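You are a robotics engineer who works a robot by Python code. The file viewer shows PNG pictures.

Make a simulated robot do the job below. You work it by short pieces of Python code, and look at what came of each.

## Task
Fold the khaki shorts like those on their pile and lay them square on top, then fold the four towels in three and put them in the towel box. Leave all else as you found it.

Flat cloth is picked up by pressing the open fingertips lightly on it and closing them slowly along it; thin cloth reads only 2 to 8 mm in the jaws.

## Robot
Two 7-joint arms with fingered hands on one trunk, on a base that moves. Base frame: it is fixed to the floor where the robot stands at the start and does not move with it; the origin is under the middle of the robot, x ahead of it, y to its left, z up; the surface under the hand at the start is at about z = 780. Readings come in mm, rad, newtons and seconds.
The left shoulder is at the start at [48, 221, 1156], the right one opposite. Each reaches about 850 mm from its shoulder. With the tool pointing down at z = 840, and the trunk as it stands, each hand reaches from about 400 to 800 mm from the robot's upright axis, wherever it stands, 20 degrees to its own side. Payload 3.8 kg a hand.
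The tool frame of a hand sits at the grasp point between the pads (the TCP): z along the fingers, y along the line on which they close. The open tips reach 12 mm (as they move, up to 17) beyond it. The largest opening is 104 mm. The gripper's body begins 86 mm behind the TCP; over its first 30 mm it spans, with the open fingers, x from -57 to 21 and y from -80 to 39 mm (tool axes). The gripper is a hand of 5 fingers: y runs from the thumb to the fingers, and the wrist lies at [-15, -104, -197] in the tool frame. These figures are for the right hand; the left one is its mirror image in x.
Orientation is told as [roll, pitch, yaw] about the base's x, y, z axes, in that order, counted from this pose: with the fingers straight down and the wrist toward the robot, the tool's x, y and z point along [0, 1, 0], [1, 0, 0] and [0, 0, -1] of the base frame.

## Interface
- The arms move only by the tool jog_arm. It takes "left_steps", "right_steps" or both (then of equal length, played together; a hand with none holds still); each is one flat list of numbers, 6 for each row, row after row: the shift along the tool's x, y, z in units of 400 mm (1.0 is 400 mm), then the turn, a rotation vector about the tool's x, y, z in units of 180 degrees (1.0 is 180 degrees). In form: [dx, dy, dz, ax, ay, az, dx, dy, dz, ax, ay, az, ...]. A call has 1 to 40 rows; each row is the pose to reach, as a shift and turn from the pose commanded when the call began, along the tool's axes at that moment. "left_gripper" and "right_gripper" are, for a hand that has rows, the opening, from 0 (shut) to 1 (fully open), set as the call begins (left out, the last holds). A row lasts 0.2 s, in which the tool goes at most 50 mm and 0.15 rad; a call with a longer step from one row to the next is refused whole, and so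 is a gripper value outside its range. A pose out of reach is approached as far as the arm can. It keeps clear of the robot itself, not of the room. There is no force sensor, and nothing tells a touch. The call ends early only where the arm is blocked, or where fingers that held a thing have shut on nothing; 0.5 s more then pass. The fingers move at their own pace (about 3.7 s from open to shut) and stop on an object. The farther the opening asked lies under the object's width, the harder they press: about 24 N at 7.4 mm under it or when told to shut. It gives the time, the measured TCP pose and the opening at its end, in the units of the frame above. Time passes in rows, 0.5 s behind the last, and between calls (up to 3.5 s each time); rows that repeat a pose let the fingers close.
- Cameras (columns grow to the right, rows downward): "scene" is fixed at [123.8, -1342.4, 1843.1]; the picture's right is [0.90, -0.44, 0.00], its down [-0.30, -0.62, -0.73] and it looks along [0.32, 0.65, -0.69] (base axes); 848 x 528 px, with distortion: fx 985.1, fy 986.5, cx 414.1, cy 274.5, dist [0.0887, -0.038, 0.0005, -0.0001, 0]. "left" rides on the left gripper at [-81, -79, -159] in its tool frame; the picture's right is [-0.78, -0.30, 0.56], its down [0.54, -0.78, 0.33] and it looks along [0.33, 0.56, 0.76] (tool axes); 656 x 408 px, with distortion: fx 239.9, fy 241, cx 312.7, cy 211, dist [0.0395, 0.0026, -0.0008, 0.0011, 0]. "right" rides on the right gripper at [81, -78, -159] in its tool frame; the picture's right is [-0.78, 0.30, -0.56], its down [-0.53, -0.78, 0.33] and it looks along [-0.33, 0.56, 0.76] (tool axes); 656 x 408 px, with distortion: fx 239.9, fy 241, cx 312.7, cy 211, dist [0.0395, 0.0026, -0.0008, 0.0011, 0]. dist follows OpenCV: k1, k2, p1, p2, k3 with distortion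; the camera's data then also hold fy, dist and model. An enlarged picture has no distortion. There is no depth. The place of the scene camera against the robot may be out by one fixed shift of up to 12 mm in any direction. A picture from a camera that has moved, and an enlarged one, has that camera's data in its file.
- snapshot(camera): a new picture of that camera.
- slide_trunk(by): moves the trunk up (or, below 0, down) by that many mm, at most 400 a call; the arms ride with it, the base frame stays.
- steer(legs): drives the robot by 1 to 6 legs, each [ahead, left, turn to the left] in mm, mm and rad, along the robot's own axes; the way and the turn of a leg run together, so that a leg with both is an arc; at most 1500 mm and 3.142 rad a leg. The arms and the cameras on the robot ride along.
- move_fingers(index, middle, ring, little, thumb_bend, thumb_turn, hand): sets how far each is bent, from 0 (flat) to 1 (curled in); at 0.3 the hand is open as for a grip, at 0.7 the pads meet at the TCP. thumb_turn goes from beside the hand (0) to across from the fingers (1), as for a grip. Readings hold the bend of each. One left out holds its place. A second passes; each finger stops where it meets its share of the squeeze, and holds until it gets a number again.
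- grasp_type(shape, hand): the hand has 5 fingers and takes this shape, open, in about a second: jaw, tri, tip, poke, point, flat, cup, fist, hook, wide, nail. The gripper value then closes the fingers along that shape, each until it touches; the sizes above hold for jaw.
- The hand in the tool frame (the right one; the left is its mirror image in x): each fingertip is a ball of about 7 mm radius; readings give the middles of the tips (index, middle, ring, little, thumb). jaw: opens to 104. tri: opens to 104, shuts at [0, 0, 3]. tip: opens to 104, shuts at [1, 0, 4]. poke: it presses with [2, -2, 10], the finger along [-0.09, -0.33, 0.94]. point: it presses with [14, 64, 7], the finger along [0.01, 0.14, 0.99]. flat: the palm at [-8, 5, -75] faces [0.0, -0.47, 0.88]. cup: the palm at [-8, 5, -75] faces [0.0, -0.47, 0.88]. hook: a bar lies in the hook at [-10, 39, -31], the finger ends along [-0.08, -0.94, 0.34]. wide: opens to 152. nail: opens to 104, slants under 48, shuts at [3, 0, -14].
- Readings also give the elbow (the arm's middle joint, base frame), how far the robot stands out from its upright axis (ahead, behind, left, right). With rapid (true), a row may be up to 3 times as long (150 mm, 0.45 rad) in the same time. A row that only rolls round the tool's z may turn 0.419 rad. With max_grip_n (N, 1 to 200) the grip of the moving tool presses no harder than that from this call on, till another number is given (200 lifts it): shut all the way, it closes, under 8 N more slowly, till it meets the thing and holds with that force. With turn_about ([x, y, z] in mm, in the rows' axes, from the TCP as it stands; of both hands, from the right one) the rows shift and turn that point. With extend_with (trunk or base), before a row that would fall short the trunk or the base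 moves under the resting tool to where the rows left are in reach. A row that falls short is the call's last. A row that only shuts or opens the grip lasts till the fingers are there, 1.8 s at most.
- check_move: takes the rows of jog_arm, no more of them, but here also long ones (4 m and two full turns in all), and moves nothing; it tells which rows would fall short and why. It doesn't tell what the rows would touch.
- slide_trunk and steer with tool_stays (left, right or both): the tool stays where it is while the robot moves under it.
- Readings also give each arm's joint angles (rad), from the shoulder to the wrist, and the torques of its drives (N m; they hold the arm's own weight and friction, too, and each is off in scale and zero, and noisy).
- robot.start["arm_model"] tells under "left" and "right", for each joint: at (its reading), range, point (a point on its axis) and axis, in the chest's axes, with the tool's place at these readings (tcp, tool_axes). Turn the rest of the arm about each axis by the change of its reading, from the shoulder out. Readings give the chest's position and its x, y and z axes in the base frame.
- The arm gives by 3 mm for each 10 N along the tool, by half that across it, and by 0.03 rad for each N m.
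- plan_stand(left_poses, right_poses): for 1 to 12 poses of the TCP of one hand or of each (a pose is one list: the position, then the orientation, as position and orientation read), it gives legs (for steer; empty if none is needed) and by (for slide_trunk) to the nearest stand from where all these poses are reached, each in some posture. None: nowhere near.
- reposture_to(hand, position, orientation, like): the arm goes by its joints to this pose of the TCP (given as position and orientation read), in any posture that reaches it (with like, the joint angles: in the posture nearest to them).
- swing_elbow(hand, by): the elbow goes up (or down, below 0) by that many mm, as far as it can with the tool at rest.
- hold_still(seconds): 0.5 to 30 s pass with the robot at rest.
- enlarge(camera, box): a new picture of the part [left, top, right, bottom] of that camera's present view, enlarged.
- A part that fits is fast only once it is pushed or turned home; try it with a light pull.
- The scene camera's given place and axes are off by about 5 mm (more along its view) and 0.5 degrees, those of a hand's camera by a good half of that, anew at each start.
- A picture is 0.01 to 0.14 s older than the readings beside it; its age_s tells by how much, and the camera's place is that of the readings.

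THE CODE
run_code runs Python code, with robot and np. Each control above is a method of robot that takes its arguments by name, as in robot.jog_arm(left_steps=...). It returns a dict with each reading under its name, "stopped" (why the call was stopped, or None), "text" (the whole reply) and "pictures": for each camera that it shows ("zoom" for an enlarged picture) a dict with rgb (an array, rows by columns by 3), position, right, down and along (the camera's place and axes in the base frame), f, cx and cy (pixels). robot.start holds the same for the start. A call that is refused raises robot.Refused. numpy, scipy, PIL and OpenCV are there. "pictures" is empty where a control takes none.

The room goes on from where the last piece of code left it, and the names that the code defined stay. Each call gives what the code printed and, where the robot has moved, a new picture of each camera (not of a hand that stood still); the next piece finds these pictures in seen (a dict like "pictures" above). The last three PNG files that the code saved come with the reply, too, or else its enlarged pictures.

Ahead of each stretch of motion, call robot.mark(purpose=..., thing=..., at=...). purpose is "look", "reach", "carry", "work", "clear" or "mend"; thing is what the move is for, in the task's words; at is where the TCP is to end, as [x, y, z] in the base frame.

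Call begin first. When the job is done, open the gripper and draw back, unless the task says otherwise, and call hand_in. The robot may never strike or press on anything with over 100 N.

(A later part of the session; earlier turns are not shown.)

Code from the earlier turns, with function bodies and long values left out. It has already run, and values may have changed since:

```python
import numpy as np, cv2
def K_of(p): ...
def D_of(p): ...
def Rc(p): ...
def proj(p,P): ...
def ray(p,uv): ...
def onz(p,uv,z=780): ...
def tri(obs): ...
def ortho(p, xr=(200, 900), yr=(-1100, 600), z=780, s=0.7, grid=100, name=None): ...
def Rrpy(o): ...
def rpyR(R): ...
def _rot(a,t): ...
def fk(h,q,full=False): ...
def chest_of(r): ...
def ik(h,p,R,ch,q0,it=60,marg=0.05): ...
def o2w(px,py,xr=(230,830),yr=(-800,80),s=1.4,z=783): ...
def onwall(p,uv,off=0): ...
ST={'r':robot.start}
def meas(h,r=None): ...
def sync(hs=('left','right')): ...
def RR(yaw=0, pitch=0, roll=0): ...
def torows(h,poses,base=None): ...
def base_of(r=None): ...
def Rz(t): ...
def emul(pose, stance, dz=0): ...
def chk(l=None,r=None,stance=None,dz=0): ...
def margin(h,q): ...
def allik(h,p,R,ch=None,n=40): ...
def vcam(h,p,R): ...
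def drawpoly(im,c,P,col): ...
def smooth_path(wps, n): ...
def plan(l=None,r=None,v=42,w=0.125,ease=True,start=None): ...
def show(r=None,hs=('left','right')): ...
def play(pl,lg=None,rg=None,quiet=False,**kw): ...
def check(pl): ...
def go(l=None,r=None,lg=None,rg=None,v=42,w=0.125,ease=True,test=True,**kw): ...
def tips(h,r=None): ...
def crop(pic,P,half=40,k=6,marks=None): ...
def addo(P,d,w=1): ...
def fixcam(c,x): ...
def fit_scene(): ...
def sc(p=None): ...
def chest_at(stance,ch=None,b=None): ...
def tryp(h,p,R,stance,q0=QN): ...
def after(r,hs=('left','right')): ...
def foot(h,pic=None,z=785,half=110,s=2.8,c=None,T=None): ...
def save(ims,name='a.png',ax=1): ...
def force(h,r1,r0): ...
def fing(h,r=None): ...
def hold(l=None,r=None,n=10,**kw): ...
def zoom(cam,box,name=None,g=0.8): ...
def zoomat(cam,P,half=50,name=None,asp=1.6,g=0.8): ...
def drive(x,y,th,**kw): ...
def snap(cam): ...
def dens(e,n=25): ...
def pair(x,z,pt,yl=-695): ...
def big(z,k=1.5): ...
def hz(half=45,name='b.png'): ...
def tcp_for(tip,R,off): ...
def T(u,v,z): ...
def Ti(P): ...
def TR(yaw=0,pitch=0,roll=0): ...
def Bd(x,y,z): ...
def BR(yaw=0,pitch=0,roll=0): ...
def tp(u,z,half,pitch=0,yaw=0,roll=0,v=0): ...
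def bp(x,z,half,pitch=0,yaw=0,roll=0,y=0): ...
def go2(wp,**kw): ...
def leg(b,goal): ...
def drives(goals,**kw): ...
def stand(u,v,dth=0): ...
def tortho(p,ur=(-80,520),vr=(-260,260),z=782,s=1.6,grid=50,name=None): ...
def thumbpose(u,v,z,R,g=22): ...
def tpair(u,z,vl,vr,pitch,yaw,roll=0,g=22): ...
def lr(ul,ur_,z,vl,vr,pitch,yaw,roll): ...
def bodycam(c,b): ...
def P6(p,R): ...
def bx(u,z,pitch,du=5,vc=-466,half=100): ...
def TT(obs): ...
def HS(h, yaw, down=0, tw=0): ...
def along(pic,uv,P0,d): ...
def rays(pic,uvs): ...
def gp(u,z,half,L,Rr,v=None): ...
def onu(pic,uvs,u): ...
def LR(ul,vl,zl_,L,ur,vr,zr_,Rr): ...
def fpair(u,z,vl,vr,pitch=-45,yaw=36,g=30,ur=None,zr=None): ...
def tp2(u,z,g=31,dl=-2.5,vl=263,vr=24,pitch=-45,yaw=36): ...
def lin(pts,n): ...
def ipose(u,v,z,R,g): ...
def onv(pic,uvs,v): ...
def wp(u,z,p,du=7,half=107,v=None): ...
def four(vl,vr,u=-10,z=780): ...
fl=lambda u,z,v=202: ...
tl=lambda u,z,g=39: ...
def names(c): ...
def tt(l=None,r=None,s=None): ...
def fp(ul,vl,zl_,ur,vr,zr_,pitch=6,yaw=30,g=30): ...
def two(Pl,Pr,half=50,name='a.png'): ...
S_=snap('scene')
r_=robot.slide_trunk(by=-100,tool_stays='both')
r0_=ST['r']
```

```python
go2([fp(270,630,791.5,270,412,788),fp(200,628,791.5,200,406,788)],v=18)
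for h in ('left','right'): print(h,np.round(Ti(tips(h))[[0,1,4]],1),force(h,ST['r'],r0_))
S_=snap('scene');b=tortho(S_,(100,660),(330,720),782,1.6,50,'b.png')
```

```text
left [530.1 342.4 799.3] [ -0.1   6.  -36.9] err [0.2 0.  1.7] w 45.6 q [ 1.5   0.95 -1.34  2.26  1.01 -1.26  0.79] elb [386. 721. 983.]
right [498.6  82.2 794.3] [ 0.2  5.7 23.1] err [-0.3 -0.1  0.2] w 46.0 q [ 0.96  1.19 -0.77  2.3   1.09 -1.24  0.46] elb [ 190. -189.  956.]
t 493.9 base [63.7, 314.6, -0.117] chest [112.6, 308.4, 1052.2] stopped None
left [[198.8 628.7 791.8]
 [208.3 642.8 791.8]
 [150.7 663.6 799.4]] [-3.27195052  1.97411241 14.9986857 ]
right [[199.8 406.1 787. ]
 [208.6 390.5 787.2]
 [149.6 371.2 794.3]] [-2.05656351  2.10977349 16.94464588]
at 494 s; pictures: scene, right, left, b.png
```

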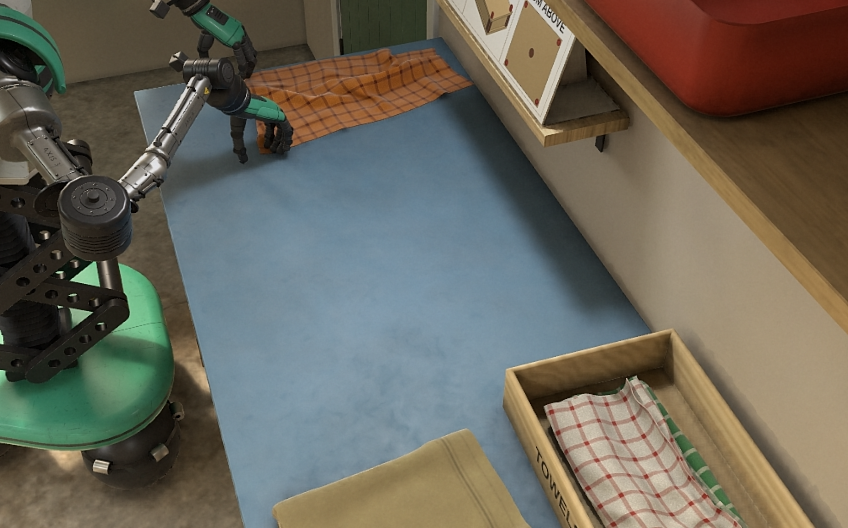

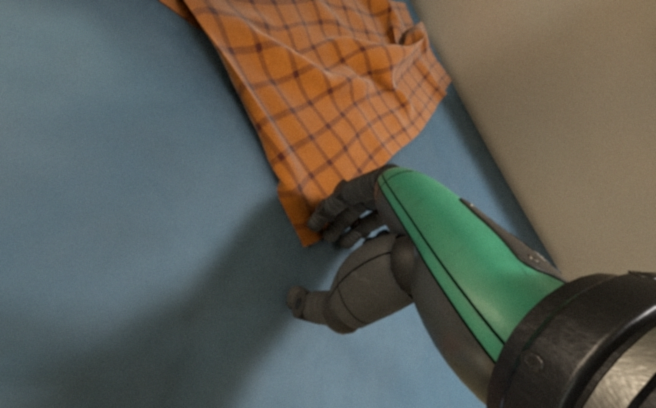

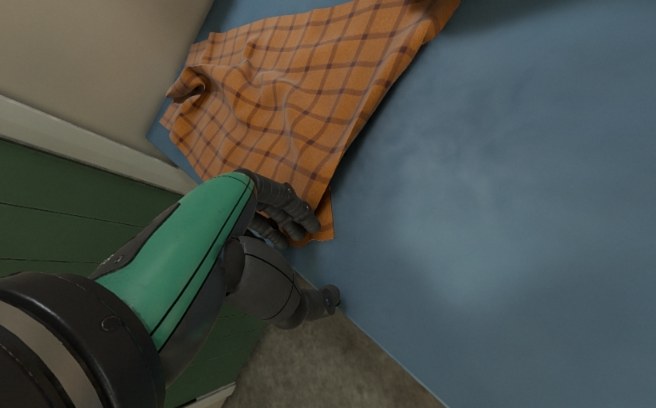

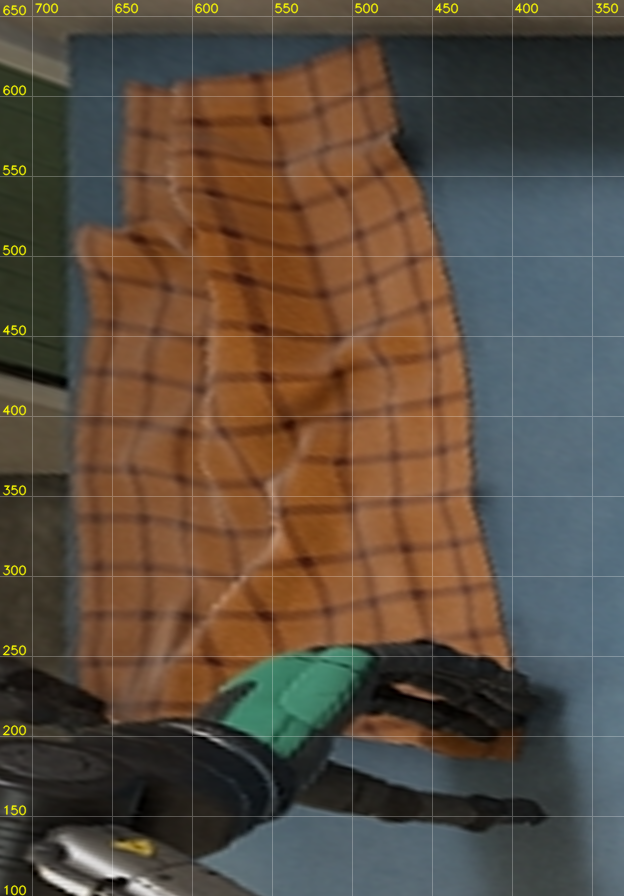

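```python
go2([fp(200,626,790.3,200,409,786.8)],v=4)
b0=base_of();u0=Ti([b0[0],b0[1],0])[0];print(u0)
drives([stand(u0[0]-188,u0[1])]);show()
for h in ('left','right'): print(h,np.round(Ti(tips(h))[[0,1,4]],1))
S_=snap('scene');b=tortho(S_,(-80,560),(330,720),782,1.5,50,'b.png')
```

```text
left [529.4 341.1 799. ] [  0.    6.  -36.8] err [-0.3  0.7  2.6] w 46.4 q [ 1.5   0.95 -1.34  2.26  1.01 -1.27  0.8 ] elb [387. 720. 983.]
right [498.6  85.2 794.2] [ 0.2  5.7 23. ] err [-0.6 -0.1  1.3] w 45.6 q [ 0.96  1.18 -0.77  2.3   1.08 -1.24  0.47] elb [ 192. -188.  954.]
t 494.6 base [63.7, 314.6, -0.117] chest [112.2, 308.4, 1052.3] stopped None
[-282.20254243  565.16172468    0.        ]
asked [-1.22978e+02  3.36860e+02 -1.19000e-01] got [-124.2, 339.3, -0.12] None t 496.8
left [341.4 363.2 799.4] [ -0.1   5.9 -36.9] err [-0.4 -0.5  3. ] w 44.5 q [ 1.5   0.95 -1.34  2.26  1.01 -1.26  0.8 ] elb [199. 743. 983.]
right [311.1 108.  794.2] [ 0.3  5.7 23.1] err [ 0.4 -0.7  1.3] w 46.4 q [ 0.96  1.18 -0.77  2.3   1.08 -1.24  0.47] elb [   5. -165.  954.]
t 496.8 base [-124.2, 339.3, -0.12] chest [-75.4, 330.9, 1052.3] stopped None
left [[  9.8 626.4 793. ]
 [ 18.5 641.1 791.9]
 [-39.2 661.9 799.4]]
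right [[ 11.4 408.8 787.5]
 [ 18.7 394.2 786.7]
 [-39.6 374.6 794.2]]
at 497 s; pictures: scene, right, left, b.png
```

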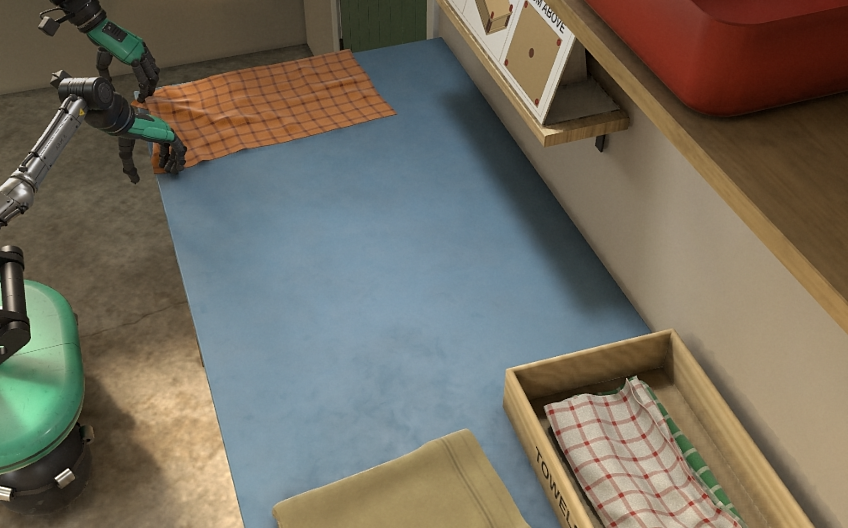

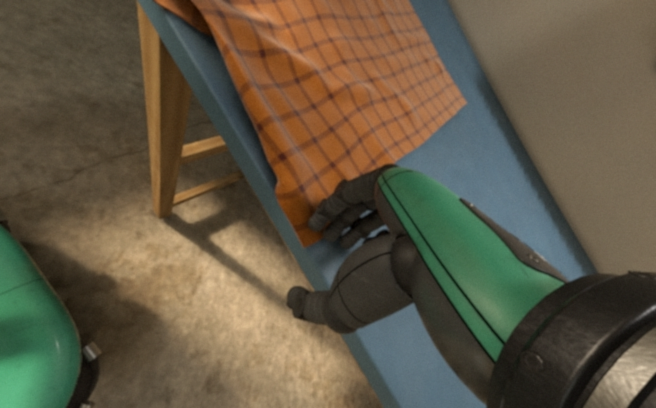

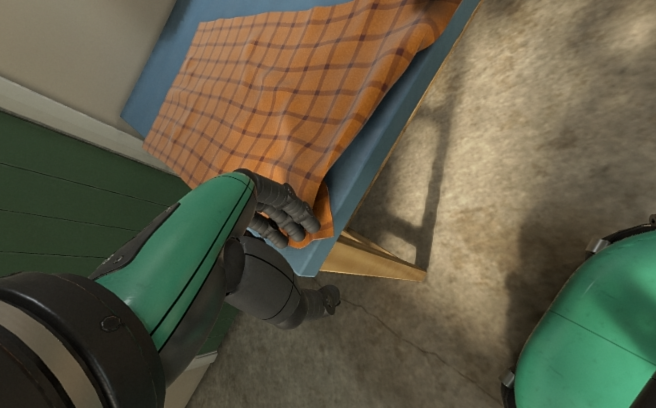

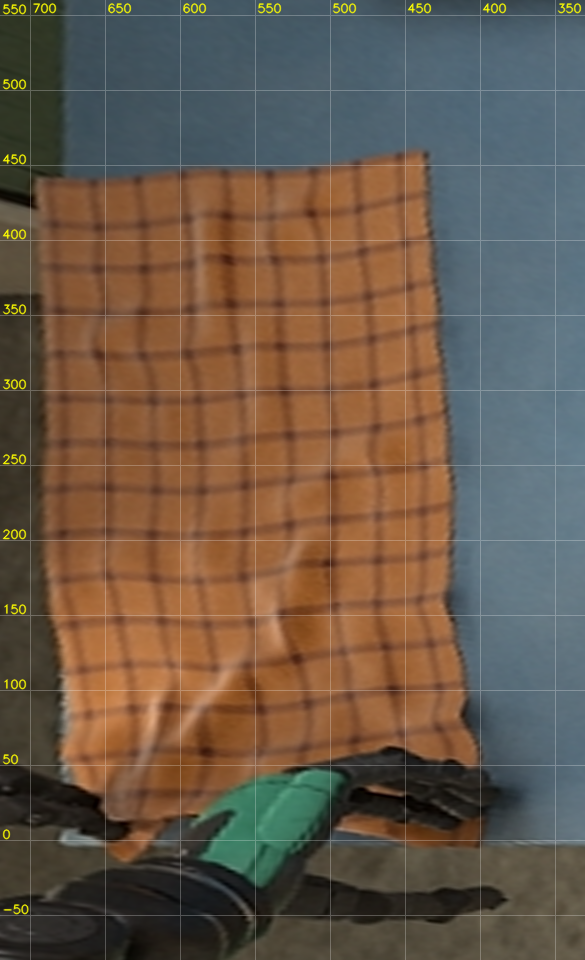

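```python
zz=two(T(8,630,785),T(8,410,785),45)
zs=sc(zoomat('scene',T(30,530,785),60,'b.png',g=0.7))
def hort(h,ur,vr,s=3,z=782): return tortho(seen[h],ur,vr,z,s,25)
save([hort('left',(-40,140),(370,700),2.2),hort('right',(-40,140),(370,700),2.2)],'c.png',0)
```

```text
at 498 s; pictures: a.png, b.png, c.png
```

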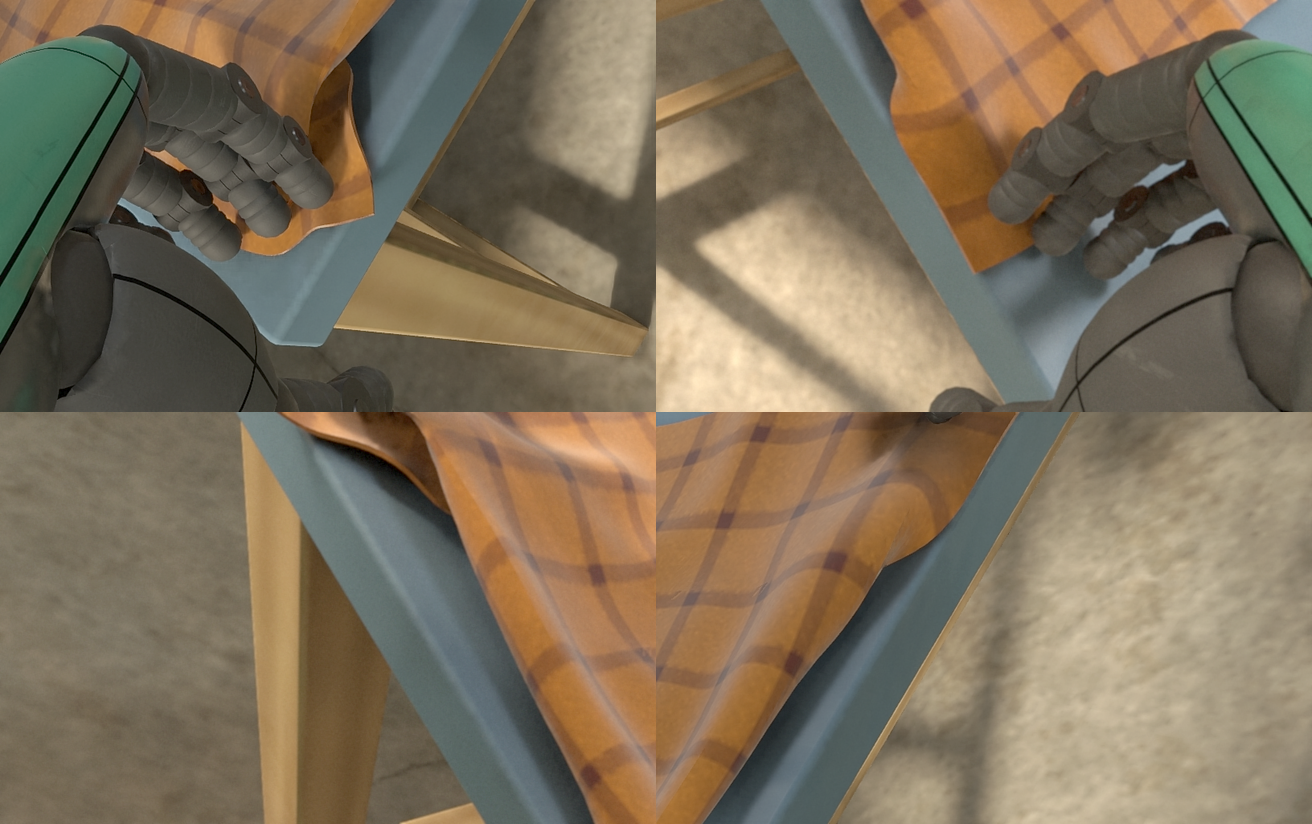

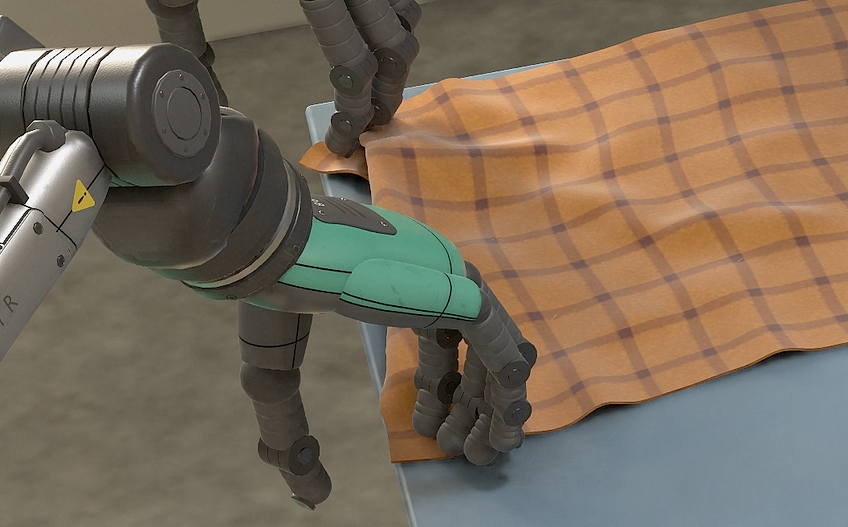

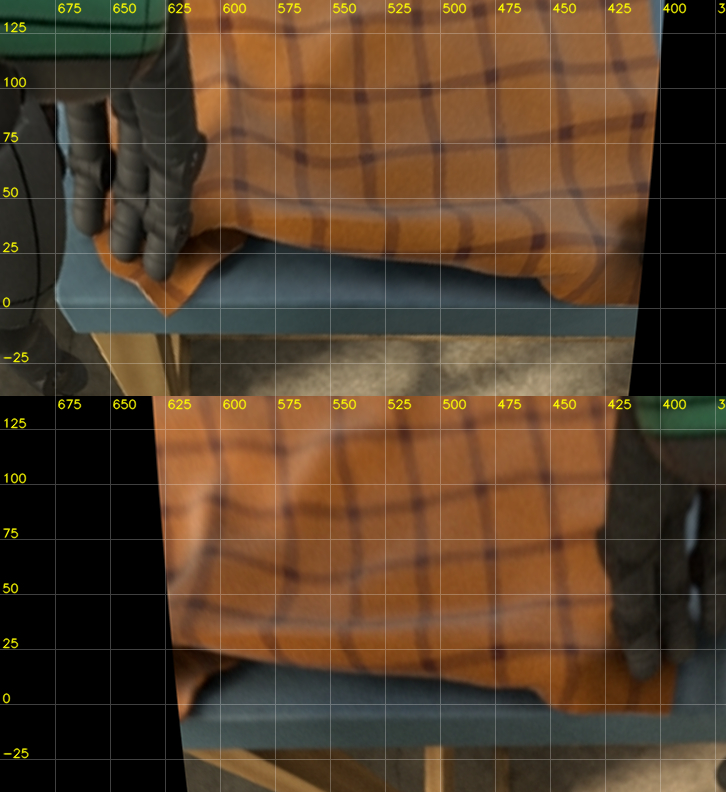

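```python
sync()
go2([fp(-2,630,790.3,-1,410,786.8)],v=6)
robot.mark(purpose='reach',thing='orange towel',at=T(-4,520,795).tolist())
go2([fp(-3,630,812,-2,410,810),(fpair(8,822,618,440,pitch=-25,yaw=32)),fpair(12,812,612,445)],v=16,w=0.125)
for h in ('left','right'): print(h,np.round(Ti(tips(h))[[0,1,4]],1))
zz=two(T(0,625,785),T(0,415,785),45)
zs=sc(zoomat('scene',T(30,530,785),60,'b.png',g=0.7))
```

```text
left [331.  366.7 798.8] [ -0.1   5.3 -36.8] err [ 1.4 -1.6  2.4] w 47.2 q [ 1.48  0.98 -1.33  2.31  0.99 -1.26  0.82] elb [193. 749. 983.]
right [300.3 109.8 794.4] [-0.2  5.6 23.1] err [ 0.5 -0.3  1.5] w 47.2 q [ 0.94  1.21 -0.77  2.34  1.07 -1.24  0.5 ] elb [  -2. -168.  958.]
t 498.6 base [-124.2, 339.3, -0.12] chest [-74.9, 330.6, 1052.3] stopped None
left [348.  345.8 792.7] [ -0.2 -44.7 -42.6] err [-0.3 -0.7 -0.2] w 46.0 q [ 0.8   1.23 -1.22  2.4  -0.73 -0.54  1.7 ] elb [ 92. 802. 940.]
right [325.1 143.5 792.3] [  0.  -45.   28.9] err [ 0.9 -0.3 -0.6] w 47.2 q [ 0.08  1.4  -0.48  2.38 -1.11 -0.35  2.13] elb [ -83. -179.  976.]
t 501.7 base [-124.2, 339.3, -0.12] chest [-74.4, 330.5, 1052.0] stopped None
left [[ 12.5 611.5 810.8]
 [ 22.7 624.2 811.2]
 [-19.6 641.4 768.6]]
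right [[ 14.6 444.8 811.4]
 [ 23.7 431.3 810.1]
 [-19.  415.5 768.2]]
at 502 s; pictures: scene, right, left, a.png, b.png
```

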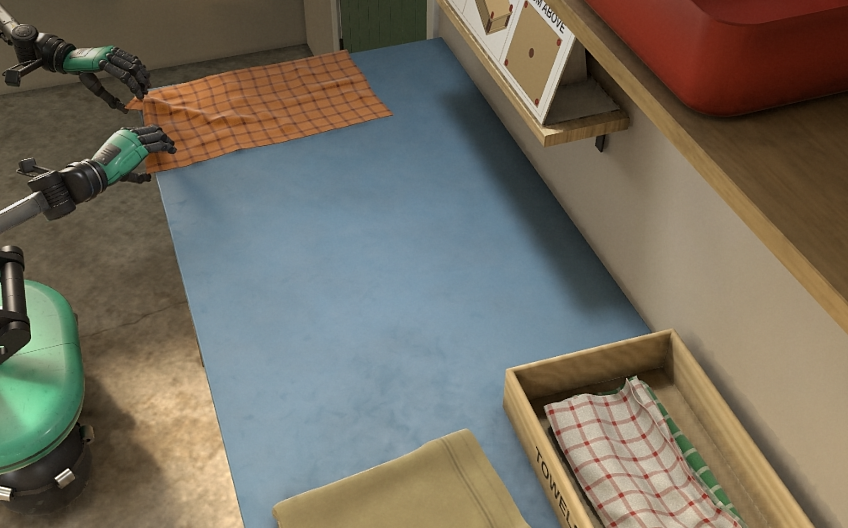

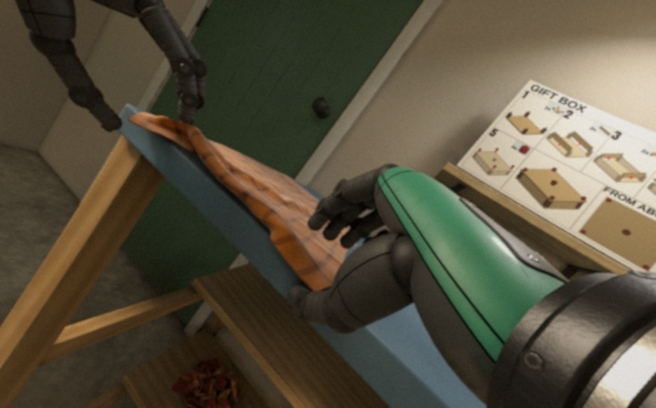

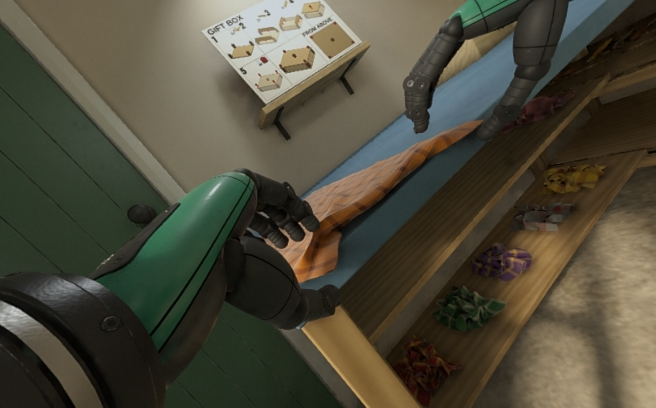

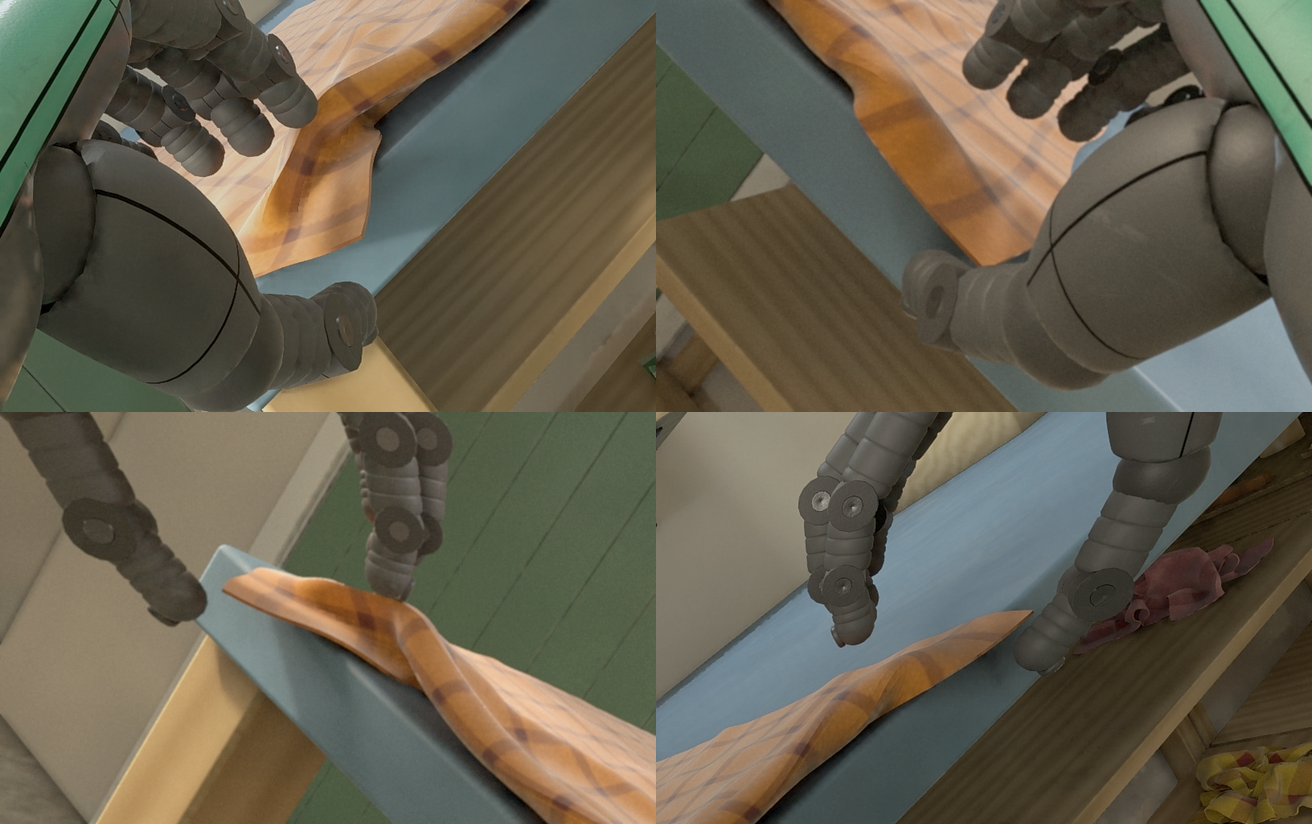

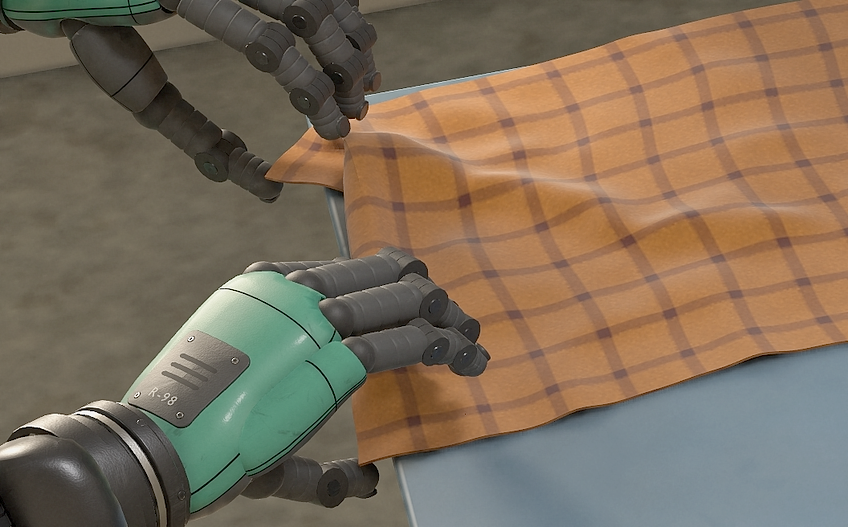

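```python
robot.mark(purpose='work',thing='orange towel',at=T(-20,520,770).tolist())
go2([fpair(7,803,626,440,ur=12,zr=803)],v=10)
r0_=ST['r']
go2([fpair(7,790,626,440,ur=12,zr=788.5)],v=7)
for h in ('left','right'): print(h,np.round(Ti(tips(h))[[0,1,4]],1),force(h,ST['r'],r0_).round(1))
zz=two(T(0,625,785),T(0,415,785),35)
```

```text
left [344.6 360.2 783.7] [ -0.1 -44.8 -42.7] err [-0.4 -0.8 -0.2] w 46.0 q [ 0.74  1.28 -1.2   2.39 -0.85 -0.51  1.81] elb [ 81. 808. 948.]
right [324.4 138.9 783.2] [  0.1 -45.1  28.9] err [ 0.8  0.  -0.7] w 47.2 q [ 0.04  1.4  -0.46  2.35 -1.21 -0.34  2.21] elb [ -85. -178.  973.]
t 502.5 base [-124.2, 339.3, -0.12] chest [-74.4, 330.5, 1051.9] stopped None
left [344.3 360.4 772. ] [  0.1 -44.9 -42.8] err [-0.7 -0.6  1.1] w 47.2 q [ 0.76  1.26 -1.24  2.36 -0.92 -0.52  1.87] elb [ 84. 806. 944.]
right [324.6 138.9 770.5] [  0.  -45.3  28.9] err [1.  0.  1.1] w 47.6 q [ 0.04  1.34 -0.47  2.32 -1.28 -0.32  2.23] elb [ -89. -174.  958.]
t 503.5 base [-124.2, 339.3, -0.12] chest [-75.3, 330.7, 1052.6] stopped None
left [[  8.  625.  791.1]
 [ 17.3 638.1 791. ]
 [-24.9 655.4 747.8]] [-0.2  0.8  2.8]
right [[ 14.6 440.1 789.7]
 [ 23.1 426.1 790.3]
 [-18.9 411.  746.3]] [2.2 0.5 1.3]
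at 503 s; pictures: scene, right, left, a.png
```

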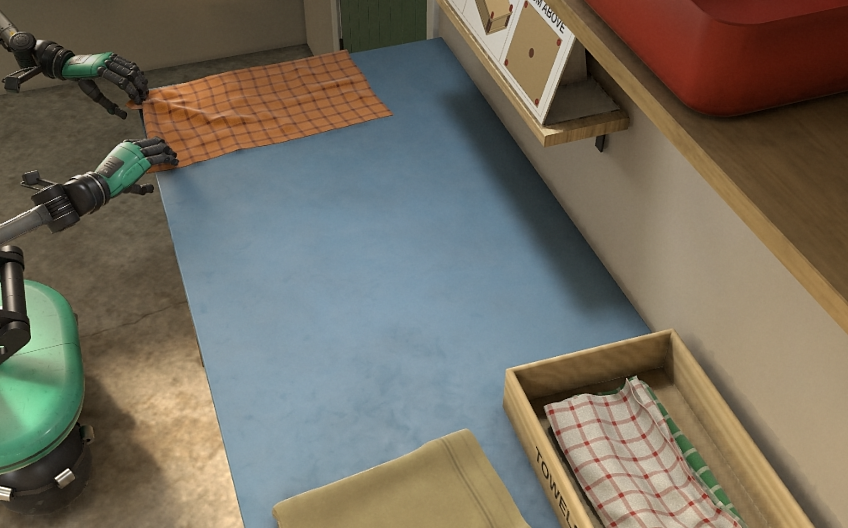

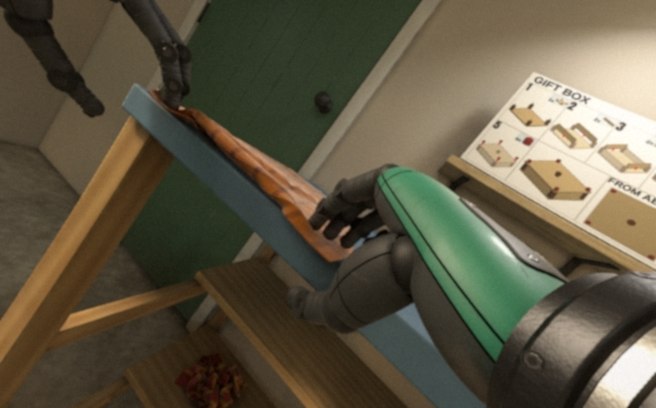

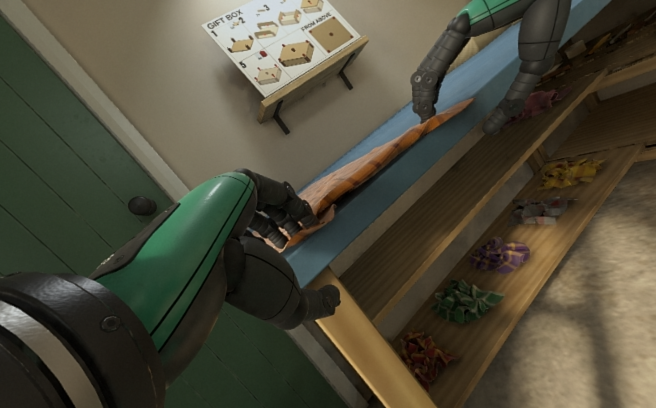

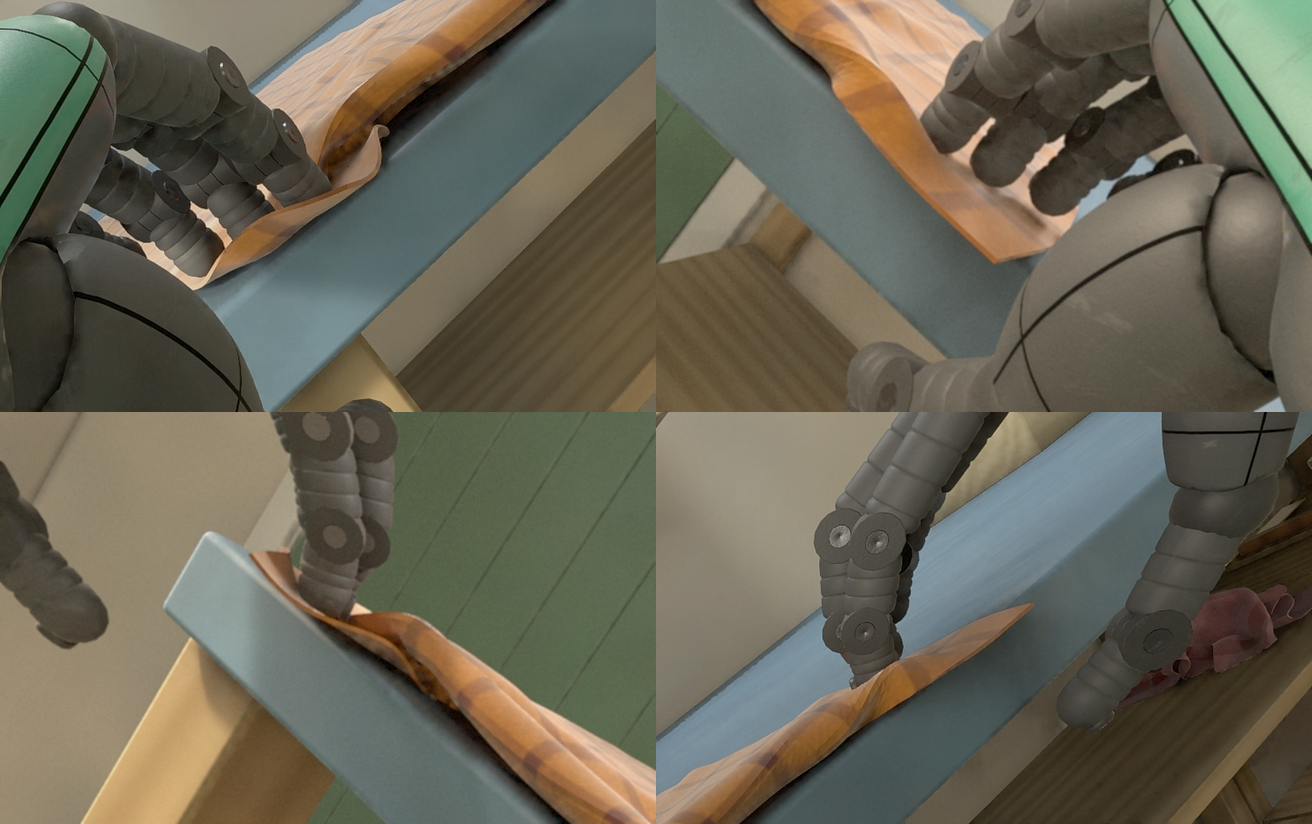

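```python
go2([fpair(-7,789,624,440,ur=0,zr=787.5)],v=5)
robot.mark(purpose='reach',thing='orange towel',at=T(-3,520,800).tolist())
Rl2=TR(-10,-45,0);Rr2=TR(36,-45,0)
def th2(ul,zl_,ur,zr_,vl=622,vr=421,g=39): return thumbpose(ul,vl,zl_,Rl2,g),thumbpose(ur,vr,zr_,Rr2,g)
go2([(thumbpose(-47,648,750,TR(-30,-45,0),36),thumbpose(-37,413,749,Rr2,36)),th2(-50,744,-38,742)],lg=0.6,rg=0.6,v=12)
for h in ('left','right'): print(h,np.round(Ti(tips(h))[[0,1,4]],1))
zz=two(T(-10,625,775),T(-10,415,775),35)
zs=sc(zoomat('scene',T(10,530,785),60,'b.png',g=0.7))
```

```text
left [331.  360.5 770.7] [ -0.  -45.  -42.8] err [ 0.1 -0.2  0.8] w 46.8 q [ 0.73  1.28 -1.25  2.39 -0.96 -0.55  1.87] elb [ 79. 808. 946.]
right [312.5 140.3 770.1] [ -0.1 -45.3  29. ] err [0.8 0.  1.7] w 48.0 q [-0.02  1.39 -0.46  2.35 -1.33 -0.38  2.28] elb [ -90. -177.  970.]
t 504.5 base [-124.2, 339.3, -0.12] chest [-75.0, 330.9, 1052.5] stopped None
left [324.9 335.4 774. ] [  0.1 -44.9 -16.6] err [-0.5 -0.8  0.3] w 61.6 q [ 0.65  0.87 -1.33  2.41 -0.85 -1.26  1.47] elb [ 97. 739. 849.]
right [311.9 155.2 771.8] [  0.1 -45.1  29.3] err [0.6 0.2 0.1] w 61.2 q [ 0.03  1.33 -0.5   2.36 -1.2  -0.35  2.11] elb [ -91. -173.  956.]
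t 506.0 base [-124.2, 339.3, -0.12] chest [-74.8, 330.7, 1052.8] stopped None
left [[  3.5 606.5 798.3]
 [  6.2 622.1 797.7]
 [-50.8 621.2 744.7]]
right [[  3.4 459.  796.4]
 [ 13.4 444.9 795.3]
 [-37.6 421.9 742. ]]
at 506 s; pictures: scene, right, left, a.png, b.png
```

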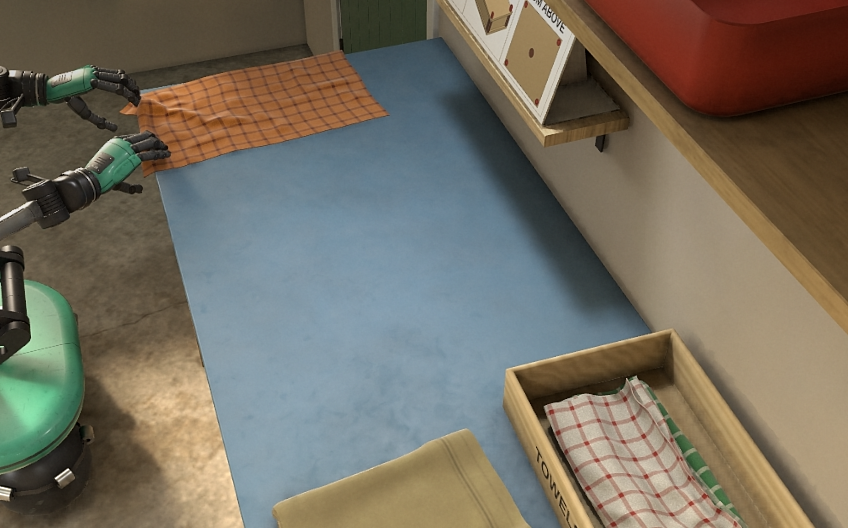

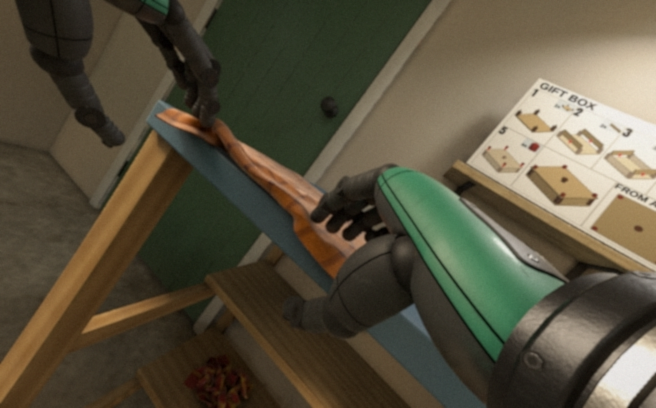

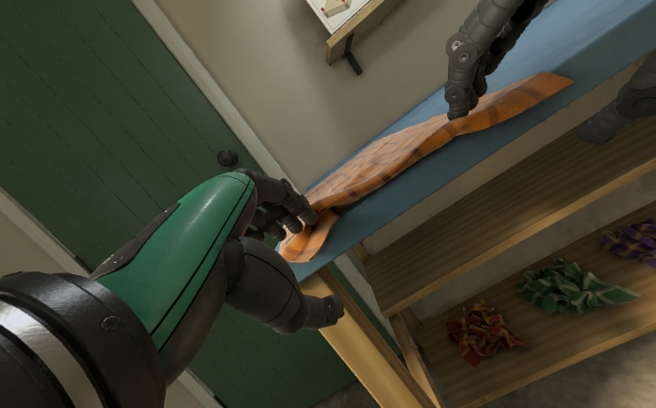

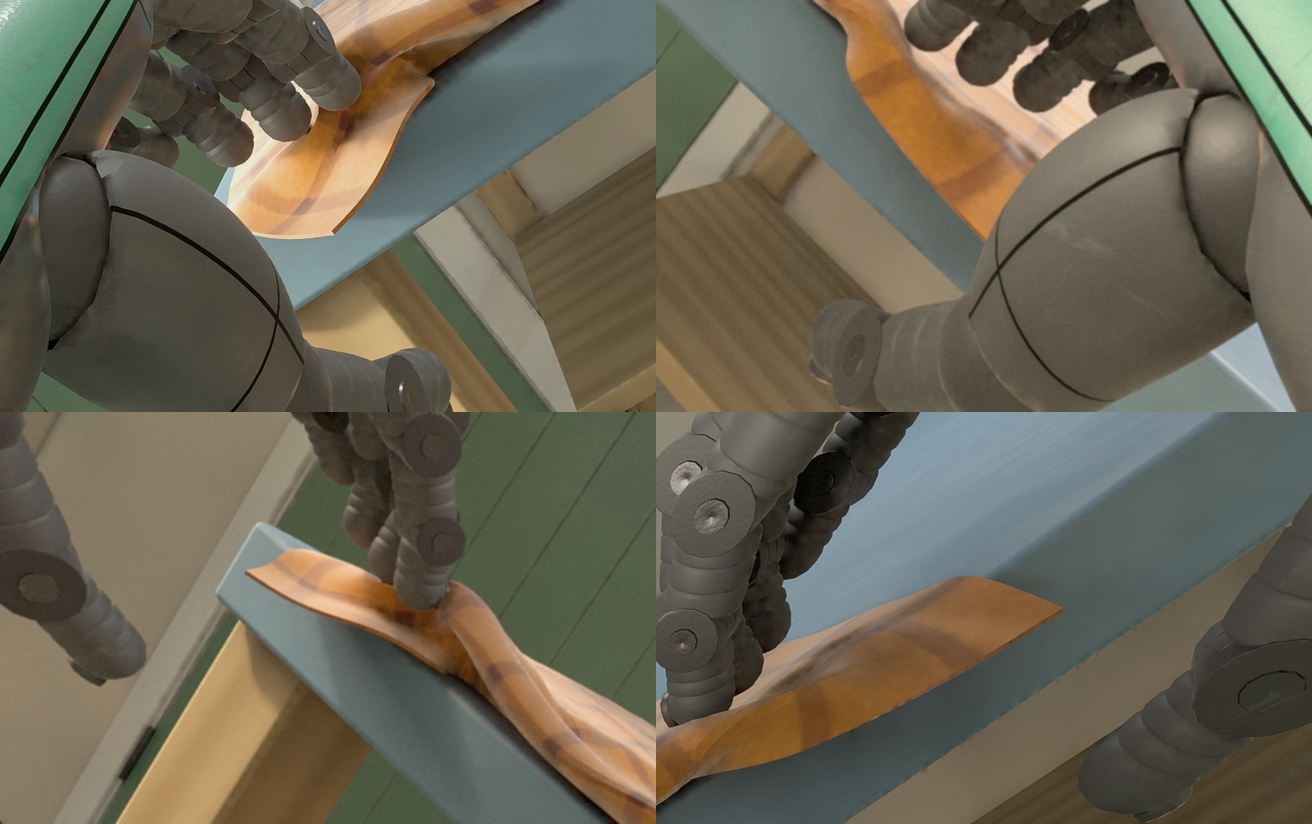

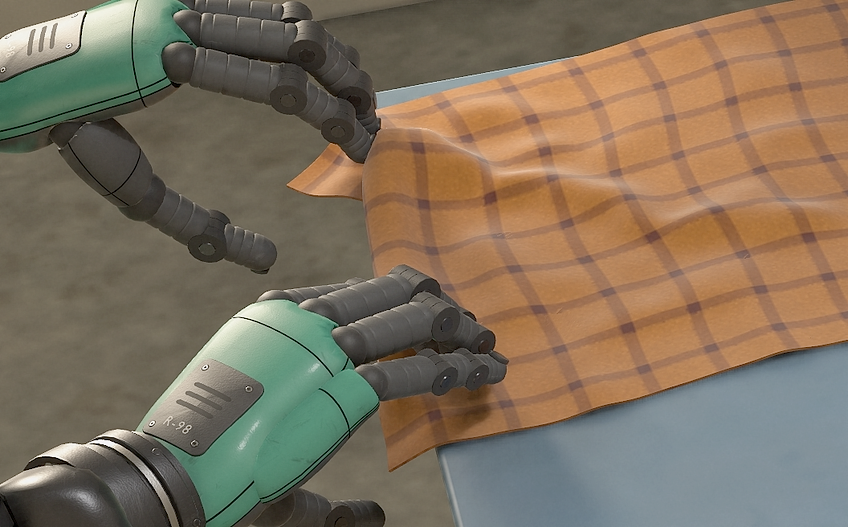

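```python
print('L tip',TT([(zs,(287,185)),(zz[2],(247,160)),(zz[0],(334,234))]),TT([(zs,(287,185)),(zz[0],(334,234))]),TT([(zz[2],(247,160)),(zz[0],(334,234))]))
print('L scene',Ti(onz(zs,[(287,185),(330,145),(360,198)],780)).round(1))
print('L thumb',TT([(zs,(257,252)),(zz[2],(112,238))]), onv(zs,[(257,252)],621).round(1),Ti(onz(zs,[(257,252)],744.7)).round(1),onv(zz[2],[(112,238)],621).round(1),onv(zz[2],[(247,160)],622).round(1))
print('R corner',TT([(zs,(389,470)),(zz[3],(1062-656,610-412))]),onv(zs,[(389,470),(436,447)],400).round(1),Ti(onz(zs,[(436,447)],781)).round(1))
print('R hem',onv(zz[3],[(1062-656,198)],400).round(1),onv(zz[3],[(945-656,268)],418).round(1),'thumb',onv(zz[3],[(1130-656,775-412)],422).round(1))
```

```text
L tip ([-37.8, 620.7, 778.5], [1.0, 1.6, 1.2]) ([-36.8, 620.2, 778.3], [0.6, 0.6]) ([-41.5, 618.4, 779.4], [0.1, 0.1])
L scene [[-36.7 618.6 780. ]
 [-14.9 644.1 780. ]
 [ -7.9 597.8 780. ]]
L thumb ([-56.1, 624.1, 745.5], [0.2, 0.2]) [[-56.1 621.  747.7]] [[-56.2 625.6 744.7]] [[-58.  621.  746.5]] [[-38.8 622.  778.7]]
R corner ([-21.8, 412.5, 771.3], [1.8, 1.8]) [[-22.9 400.  778.6]
 [ -2.8 400.  785.1]] [[ -2.8 405.7 781. ]]
R hem [[ -4.6 400.  767.1]] [[  5.3 418.  765.9]] thumb [[-27.8 422.  740. ]]
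at 506 s; pictures: none, as the robot has not moved
```

```python
pth=[(-50,757,-38,751),(-38,763,-28,752),(-22,764,-18,752),(-12,765,-11.5,753),(-12,769,-12,758),(-12,773,-14,764),(-13,778,-17,772)]
go2([th2(*q_,vl=621,vr=427) for q_ in pth],v=7)
for h in ('left','right'): print(h,np.round(Ti(tips(h))[[0,1,4]],1))
zz=two(T(-12,622,780),T(-12,422,775),35)
zs=sc(zoomat('scene',T(10,530,785),60,'b.png',g=0.7))
```

```text
left [362.5 330.  807.2] [  0.  -44.9 -16.7] err [ 0.5 -0.8 -0.5] w 61.6 q [ 0.75  0.85 -1.24  2.41 -0.66 -1.23  1.39] elb [120. 732. 856.]
right [333.4 158.4 801.5] [  0.  -44.9  29.3] err [ 0.5 -0.  -0.2] w 61.2 q [ 0.21  1.35 -0.56  2.38 -0.88 -0.32  1.89] elb [ -76. -175.  960.]
t 508.9 base [-124.2, 339.3, -0.12] chest [-74.4, 330.4, 1052.4] stopped None
left [[ 41.4 605.6 831.6]
 [ 44.2 621.1 830.9]
 [-12.8 620.3 777.9]]
right [[ 24.4 464.7 826. ]
 [ 34.4 450.6 824.9]
 [-16.7 427.6 771.8]]
at 509 s; pictures: scene, right, left, a.png, b.png
```

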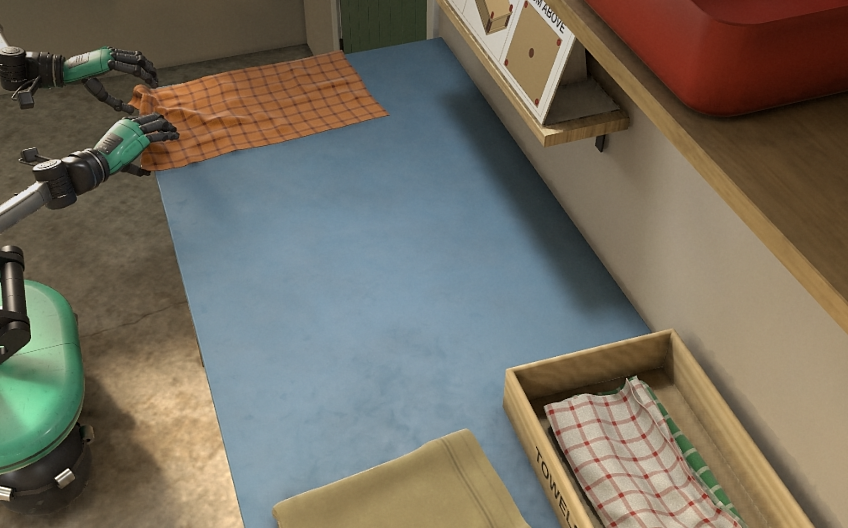

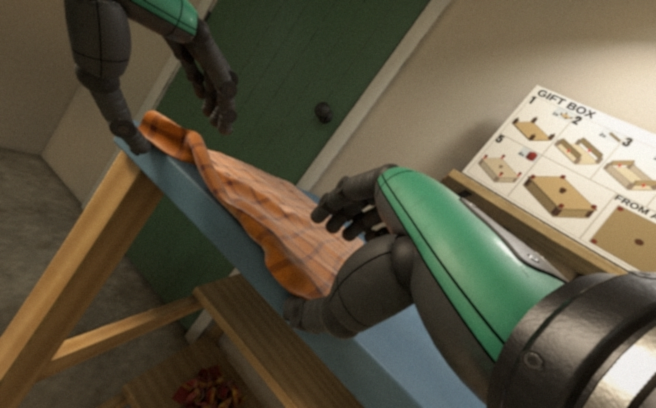

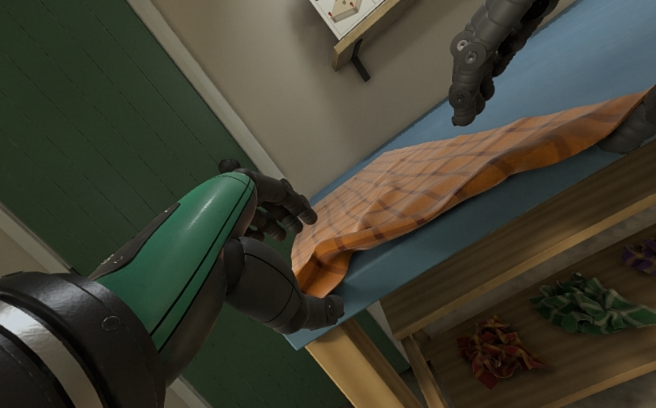

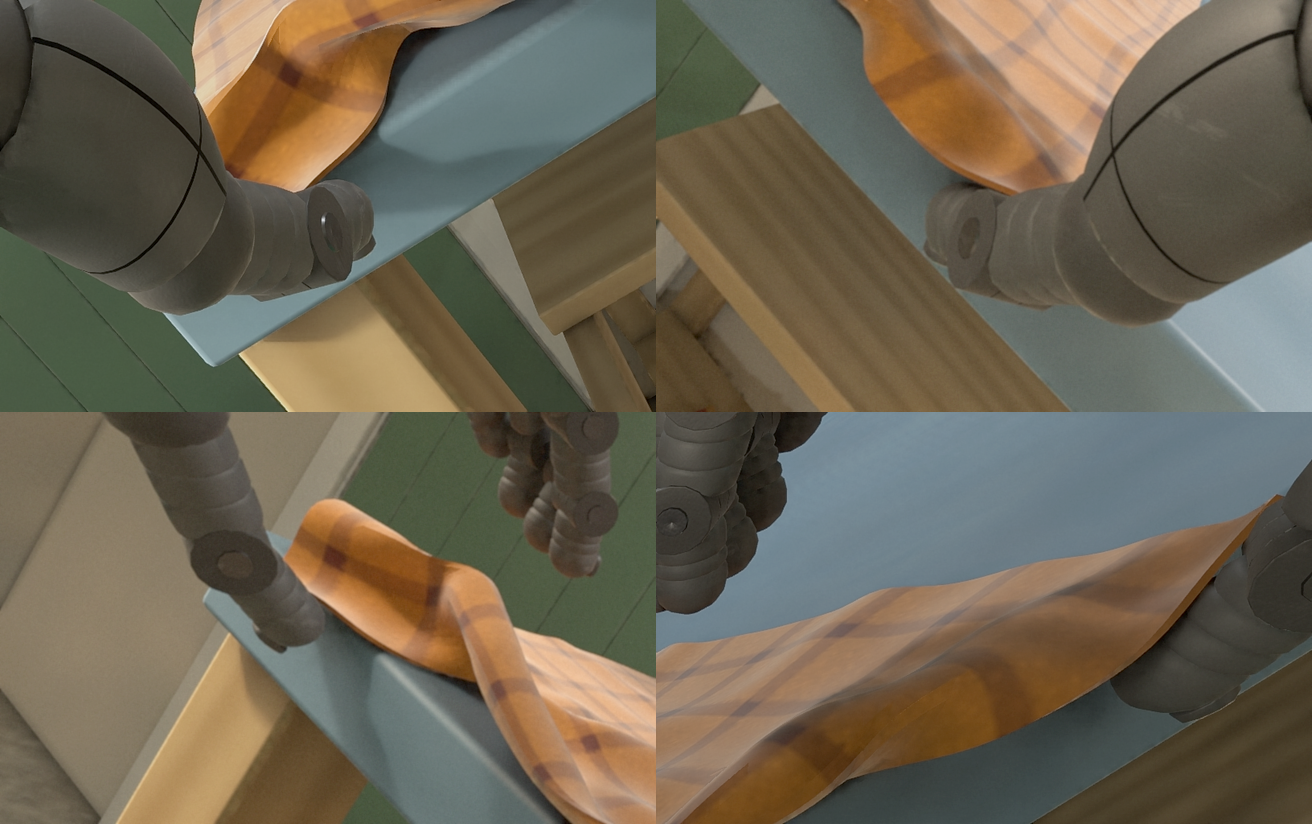

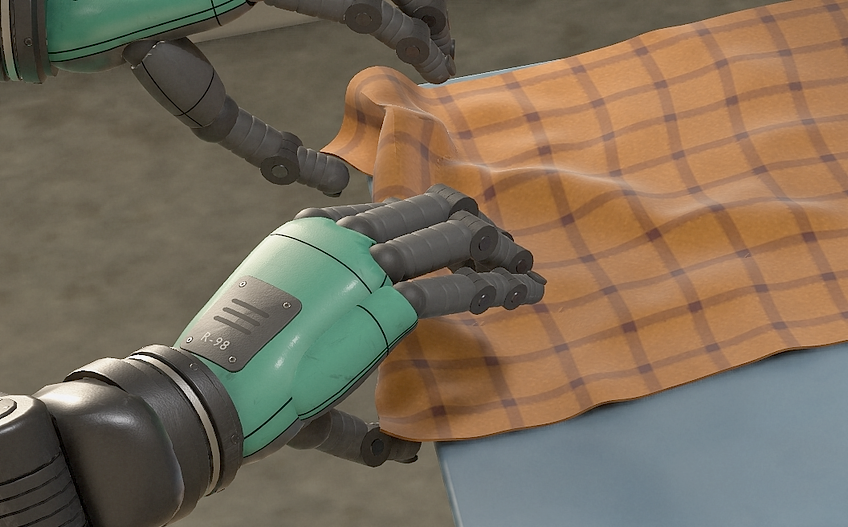

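```python
robot.mark(purpose='mend',thing='orange towel',at=T(12,617,808).tolist())
tl2=lambda u,z,g=39:thumbpose(u,621,z,Rl2,g)
go(l=[tl2(-22,774),tl2(-27,766),tl2(-26,755),tl2(-19,751),tl2(-11,751)],v=7)
seen['right']=snap('right');za0=zoomat('right',T(-12,622,775),50,g=0.7)
go(l=[tl2(-10,765),tl2(-11,779)],v=8)
zz=two(T(-12,622,780),T(-12,422,775),35)
save([np.concatenate([za0['g'],zz[2]['g']],1),np.concatenate([zz[0]['g'],zz[3]['g']],1)],'a.png',0)
zs=sc(zoomat('scene',T(10,530,785),60,'b.png',g=0.7))
```

```text
left [364.  329.8 780.8] [  0.  -45.  -16.7] err [ 0.  -0.8  0.1] w 61.6 q [ 0.71  0.84 -1.25  2.35 -0.73 -1.19  1.45] elb [112. 731. 850.]
t 510.8 base [-124.2, 339.3, -0.12] chest [-74.4, 330.4, 1052.4] stopped None
left [363.8 329.5 808.6] [  0.  -44.9 -16.7] err [-0.2 -1.1 -0.1] w 61.6 q [ 0.76  0.84 -1.23  2.41 -0.65 -1.23  1.39] elb [121. 731. 856.]
t 512.2 base [-124.2, 339.3, -0.12] chest [-74.3, 330.4, 1052.3] stopped None
at 512 s; pictures: scene, a.png, b.png
```

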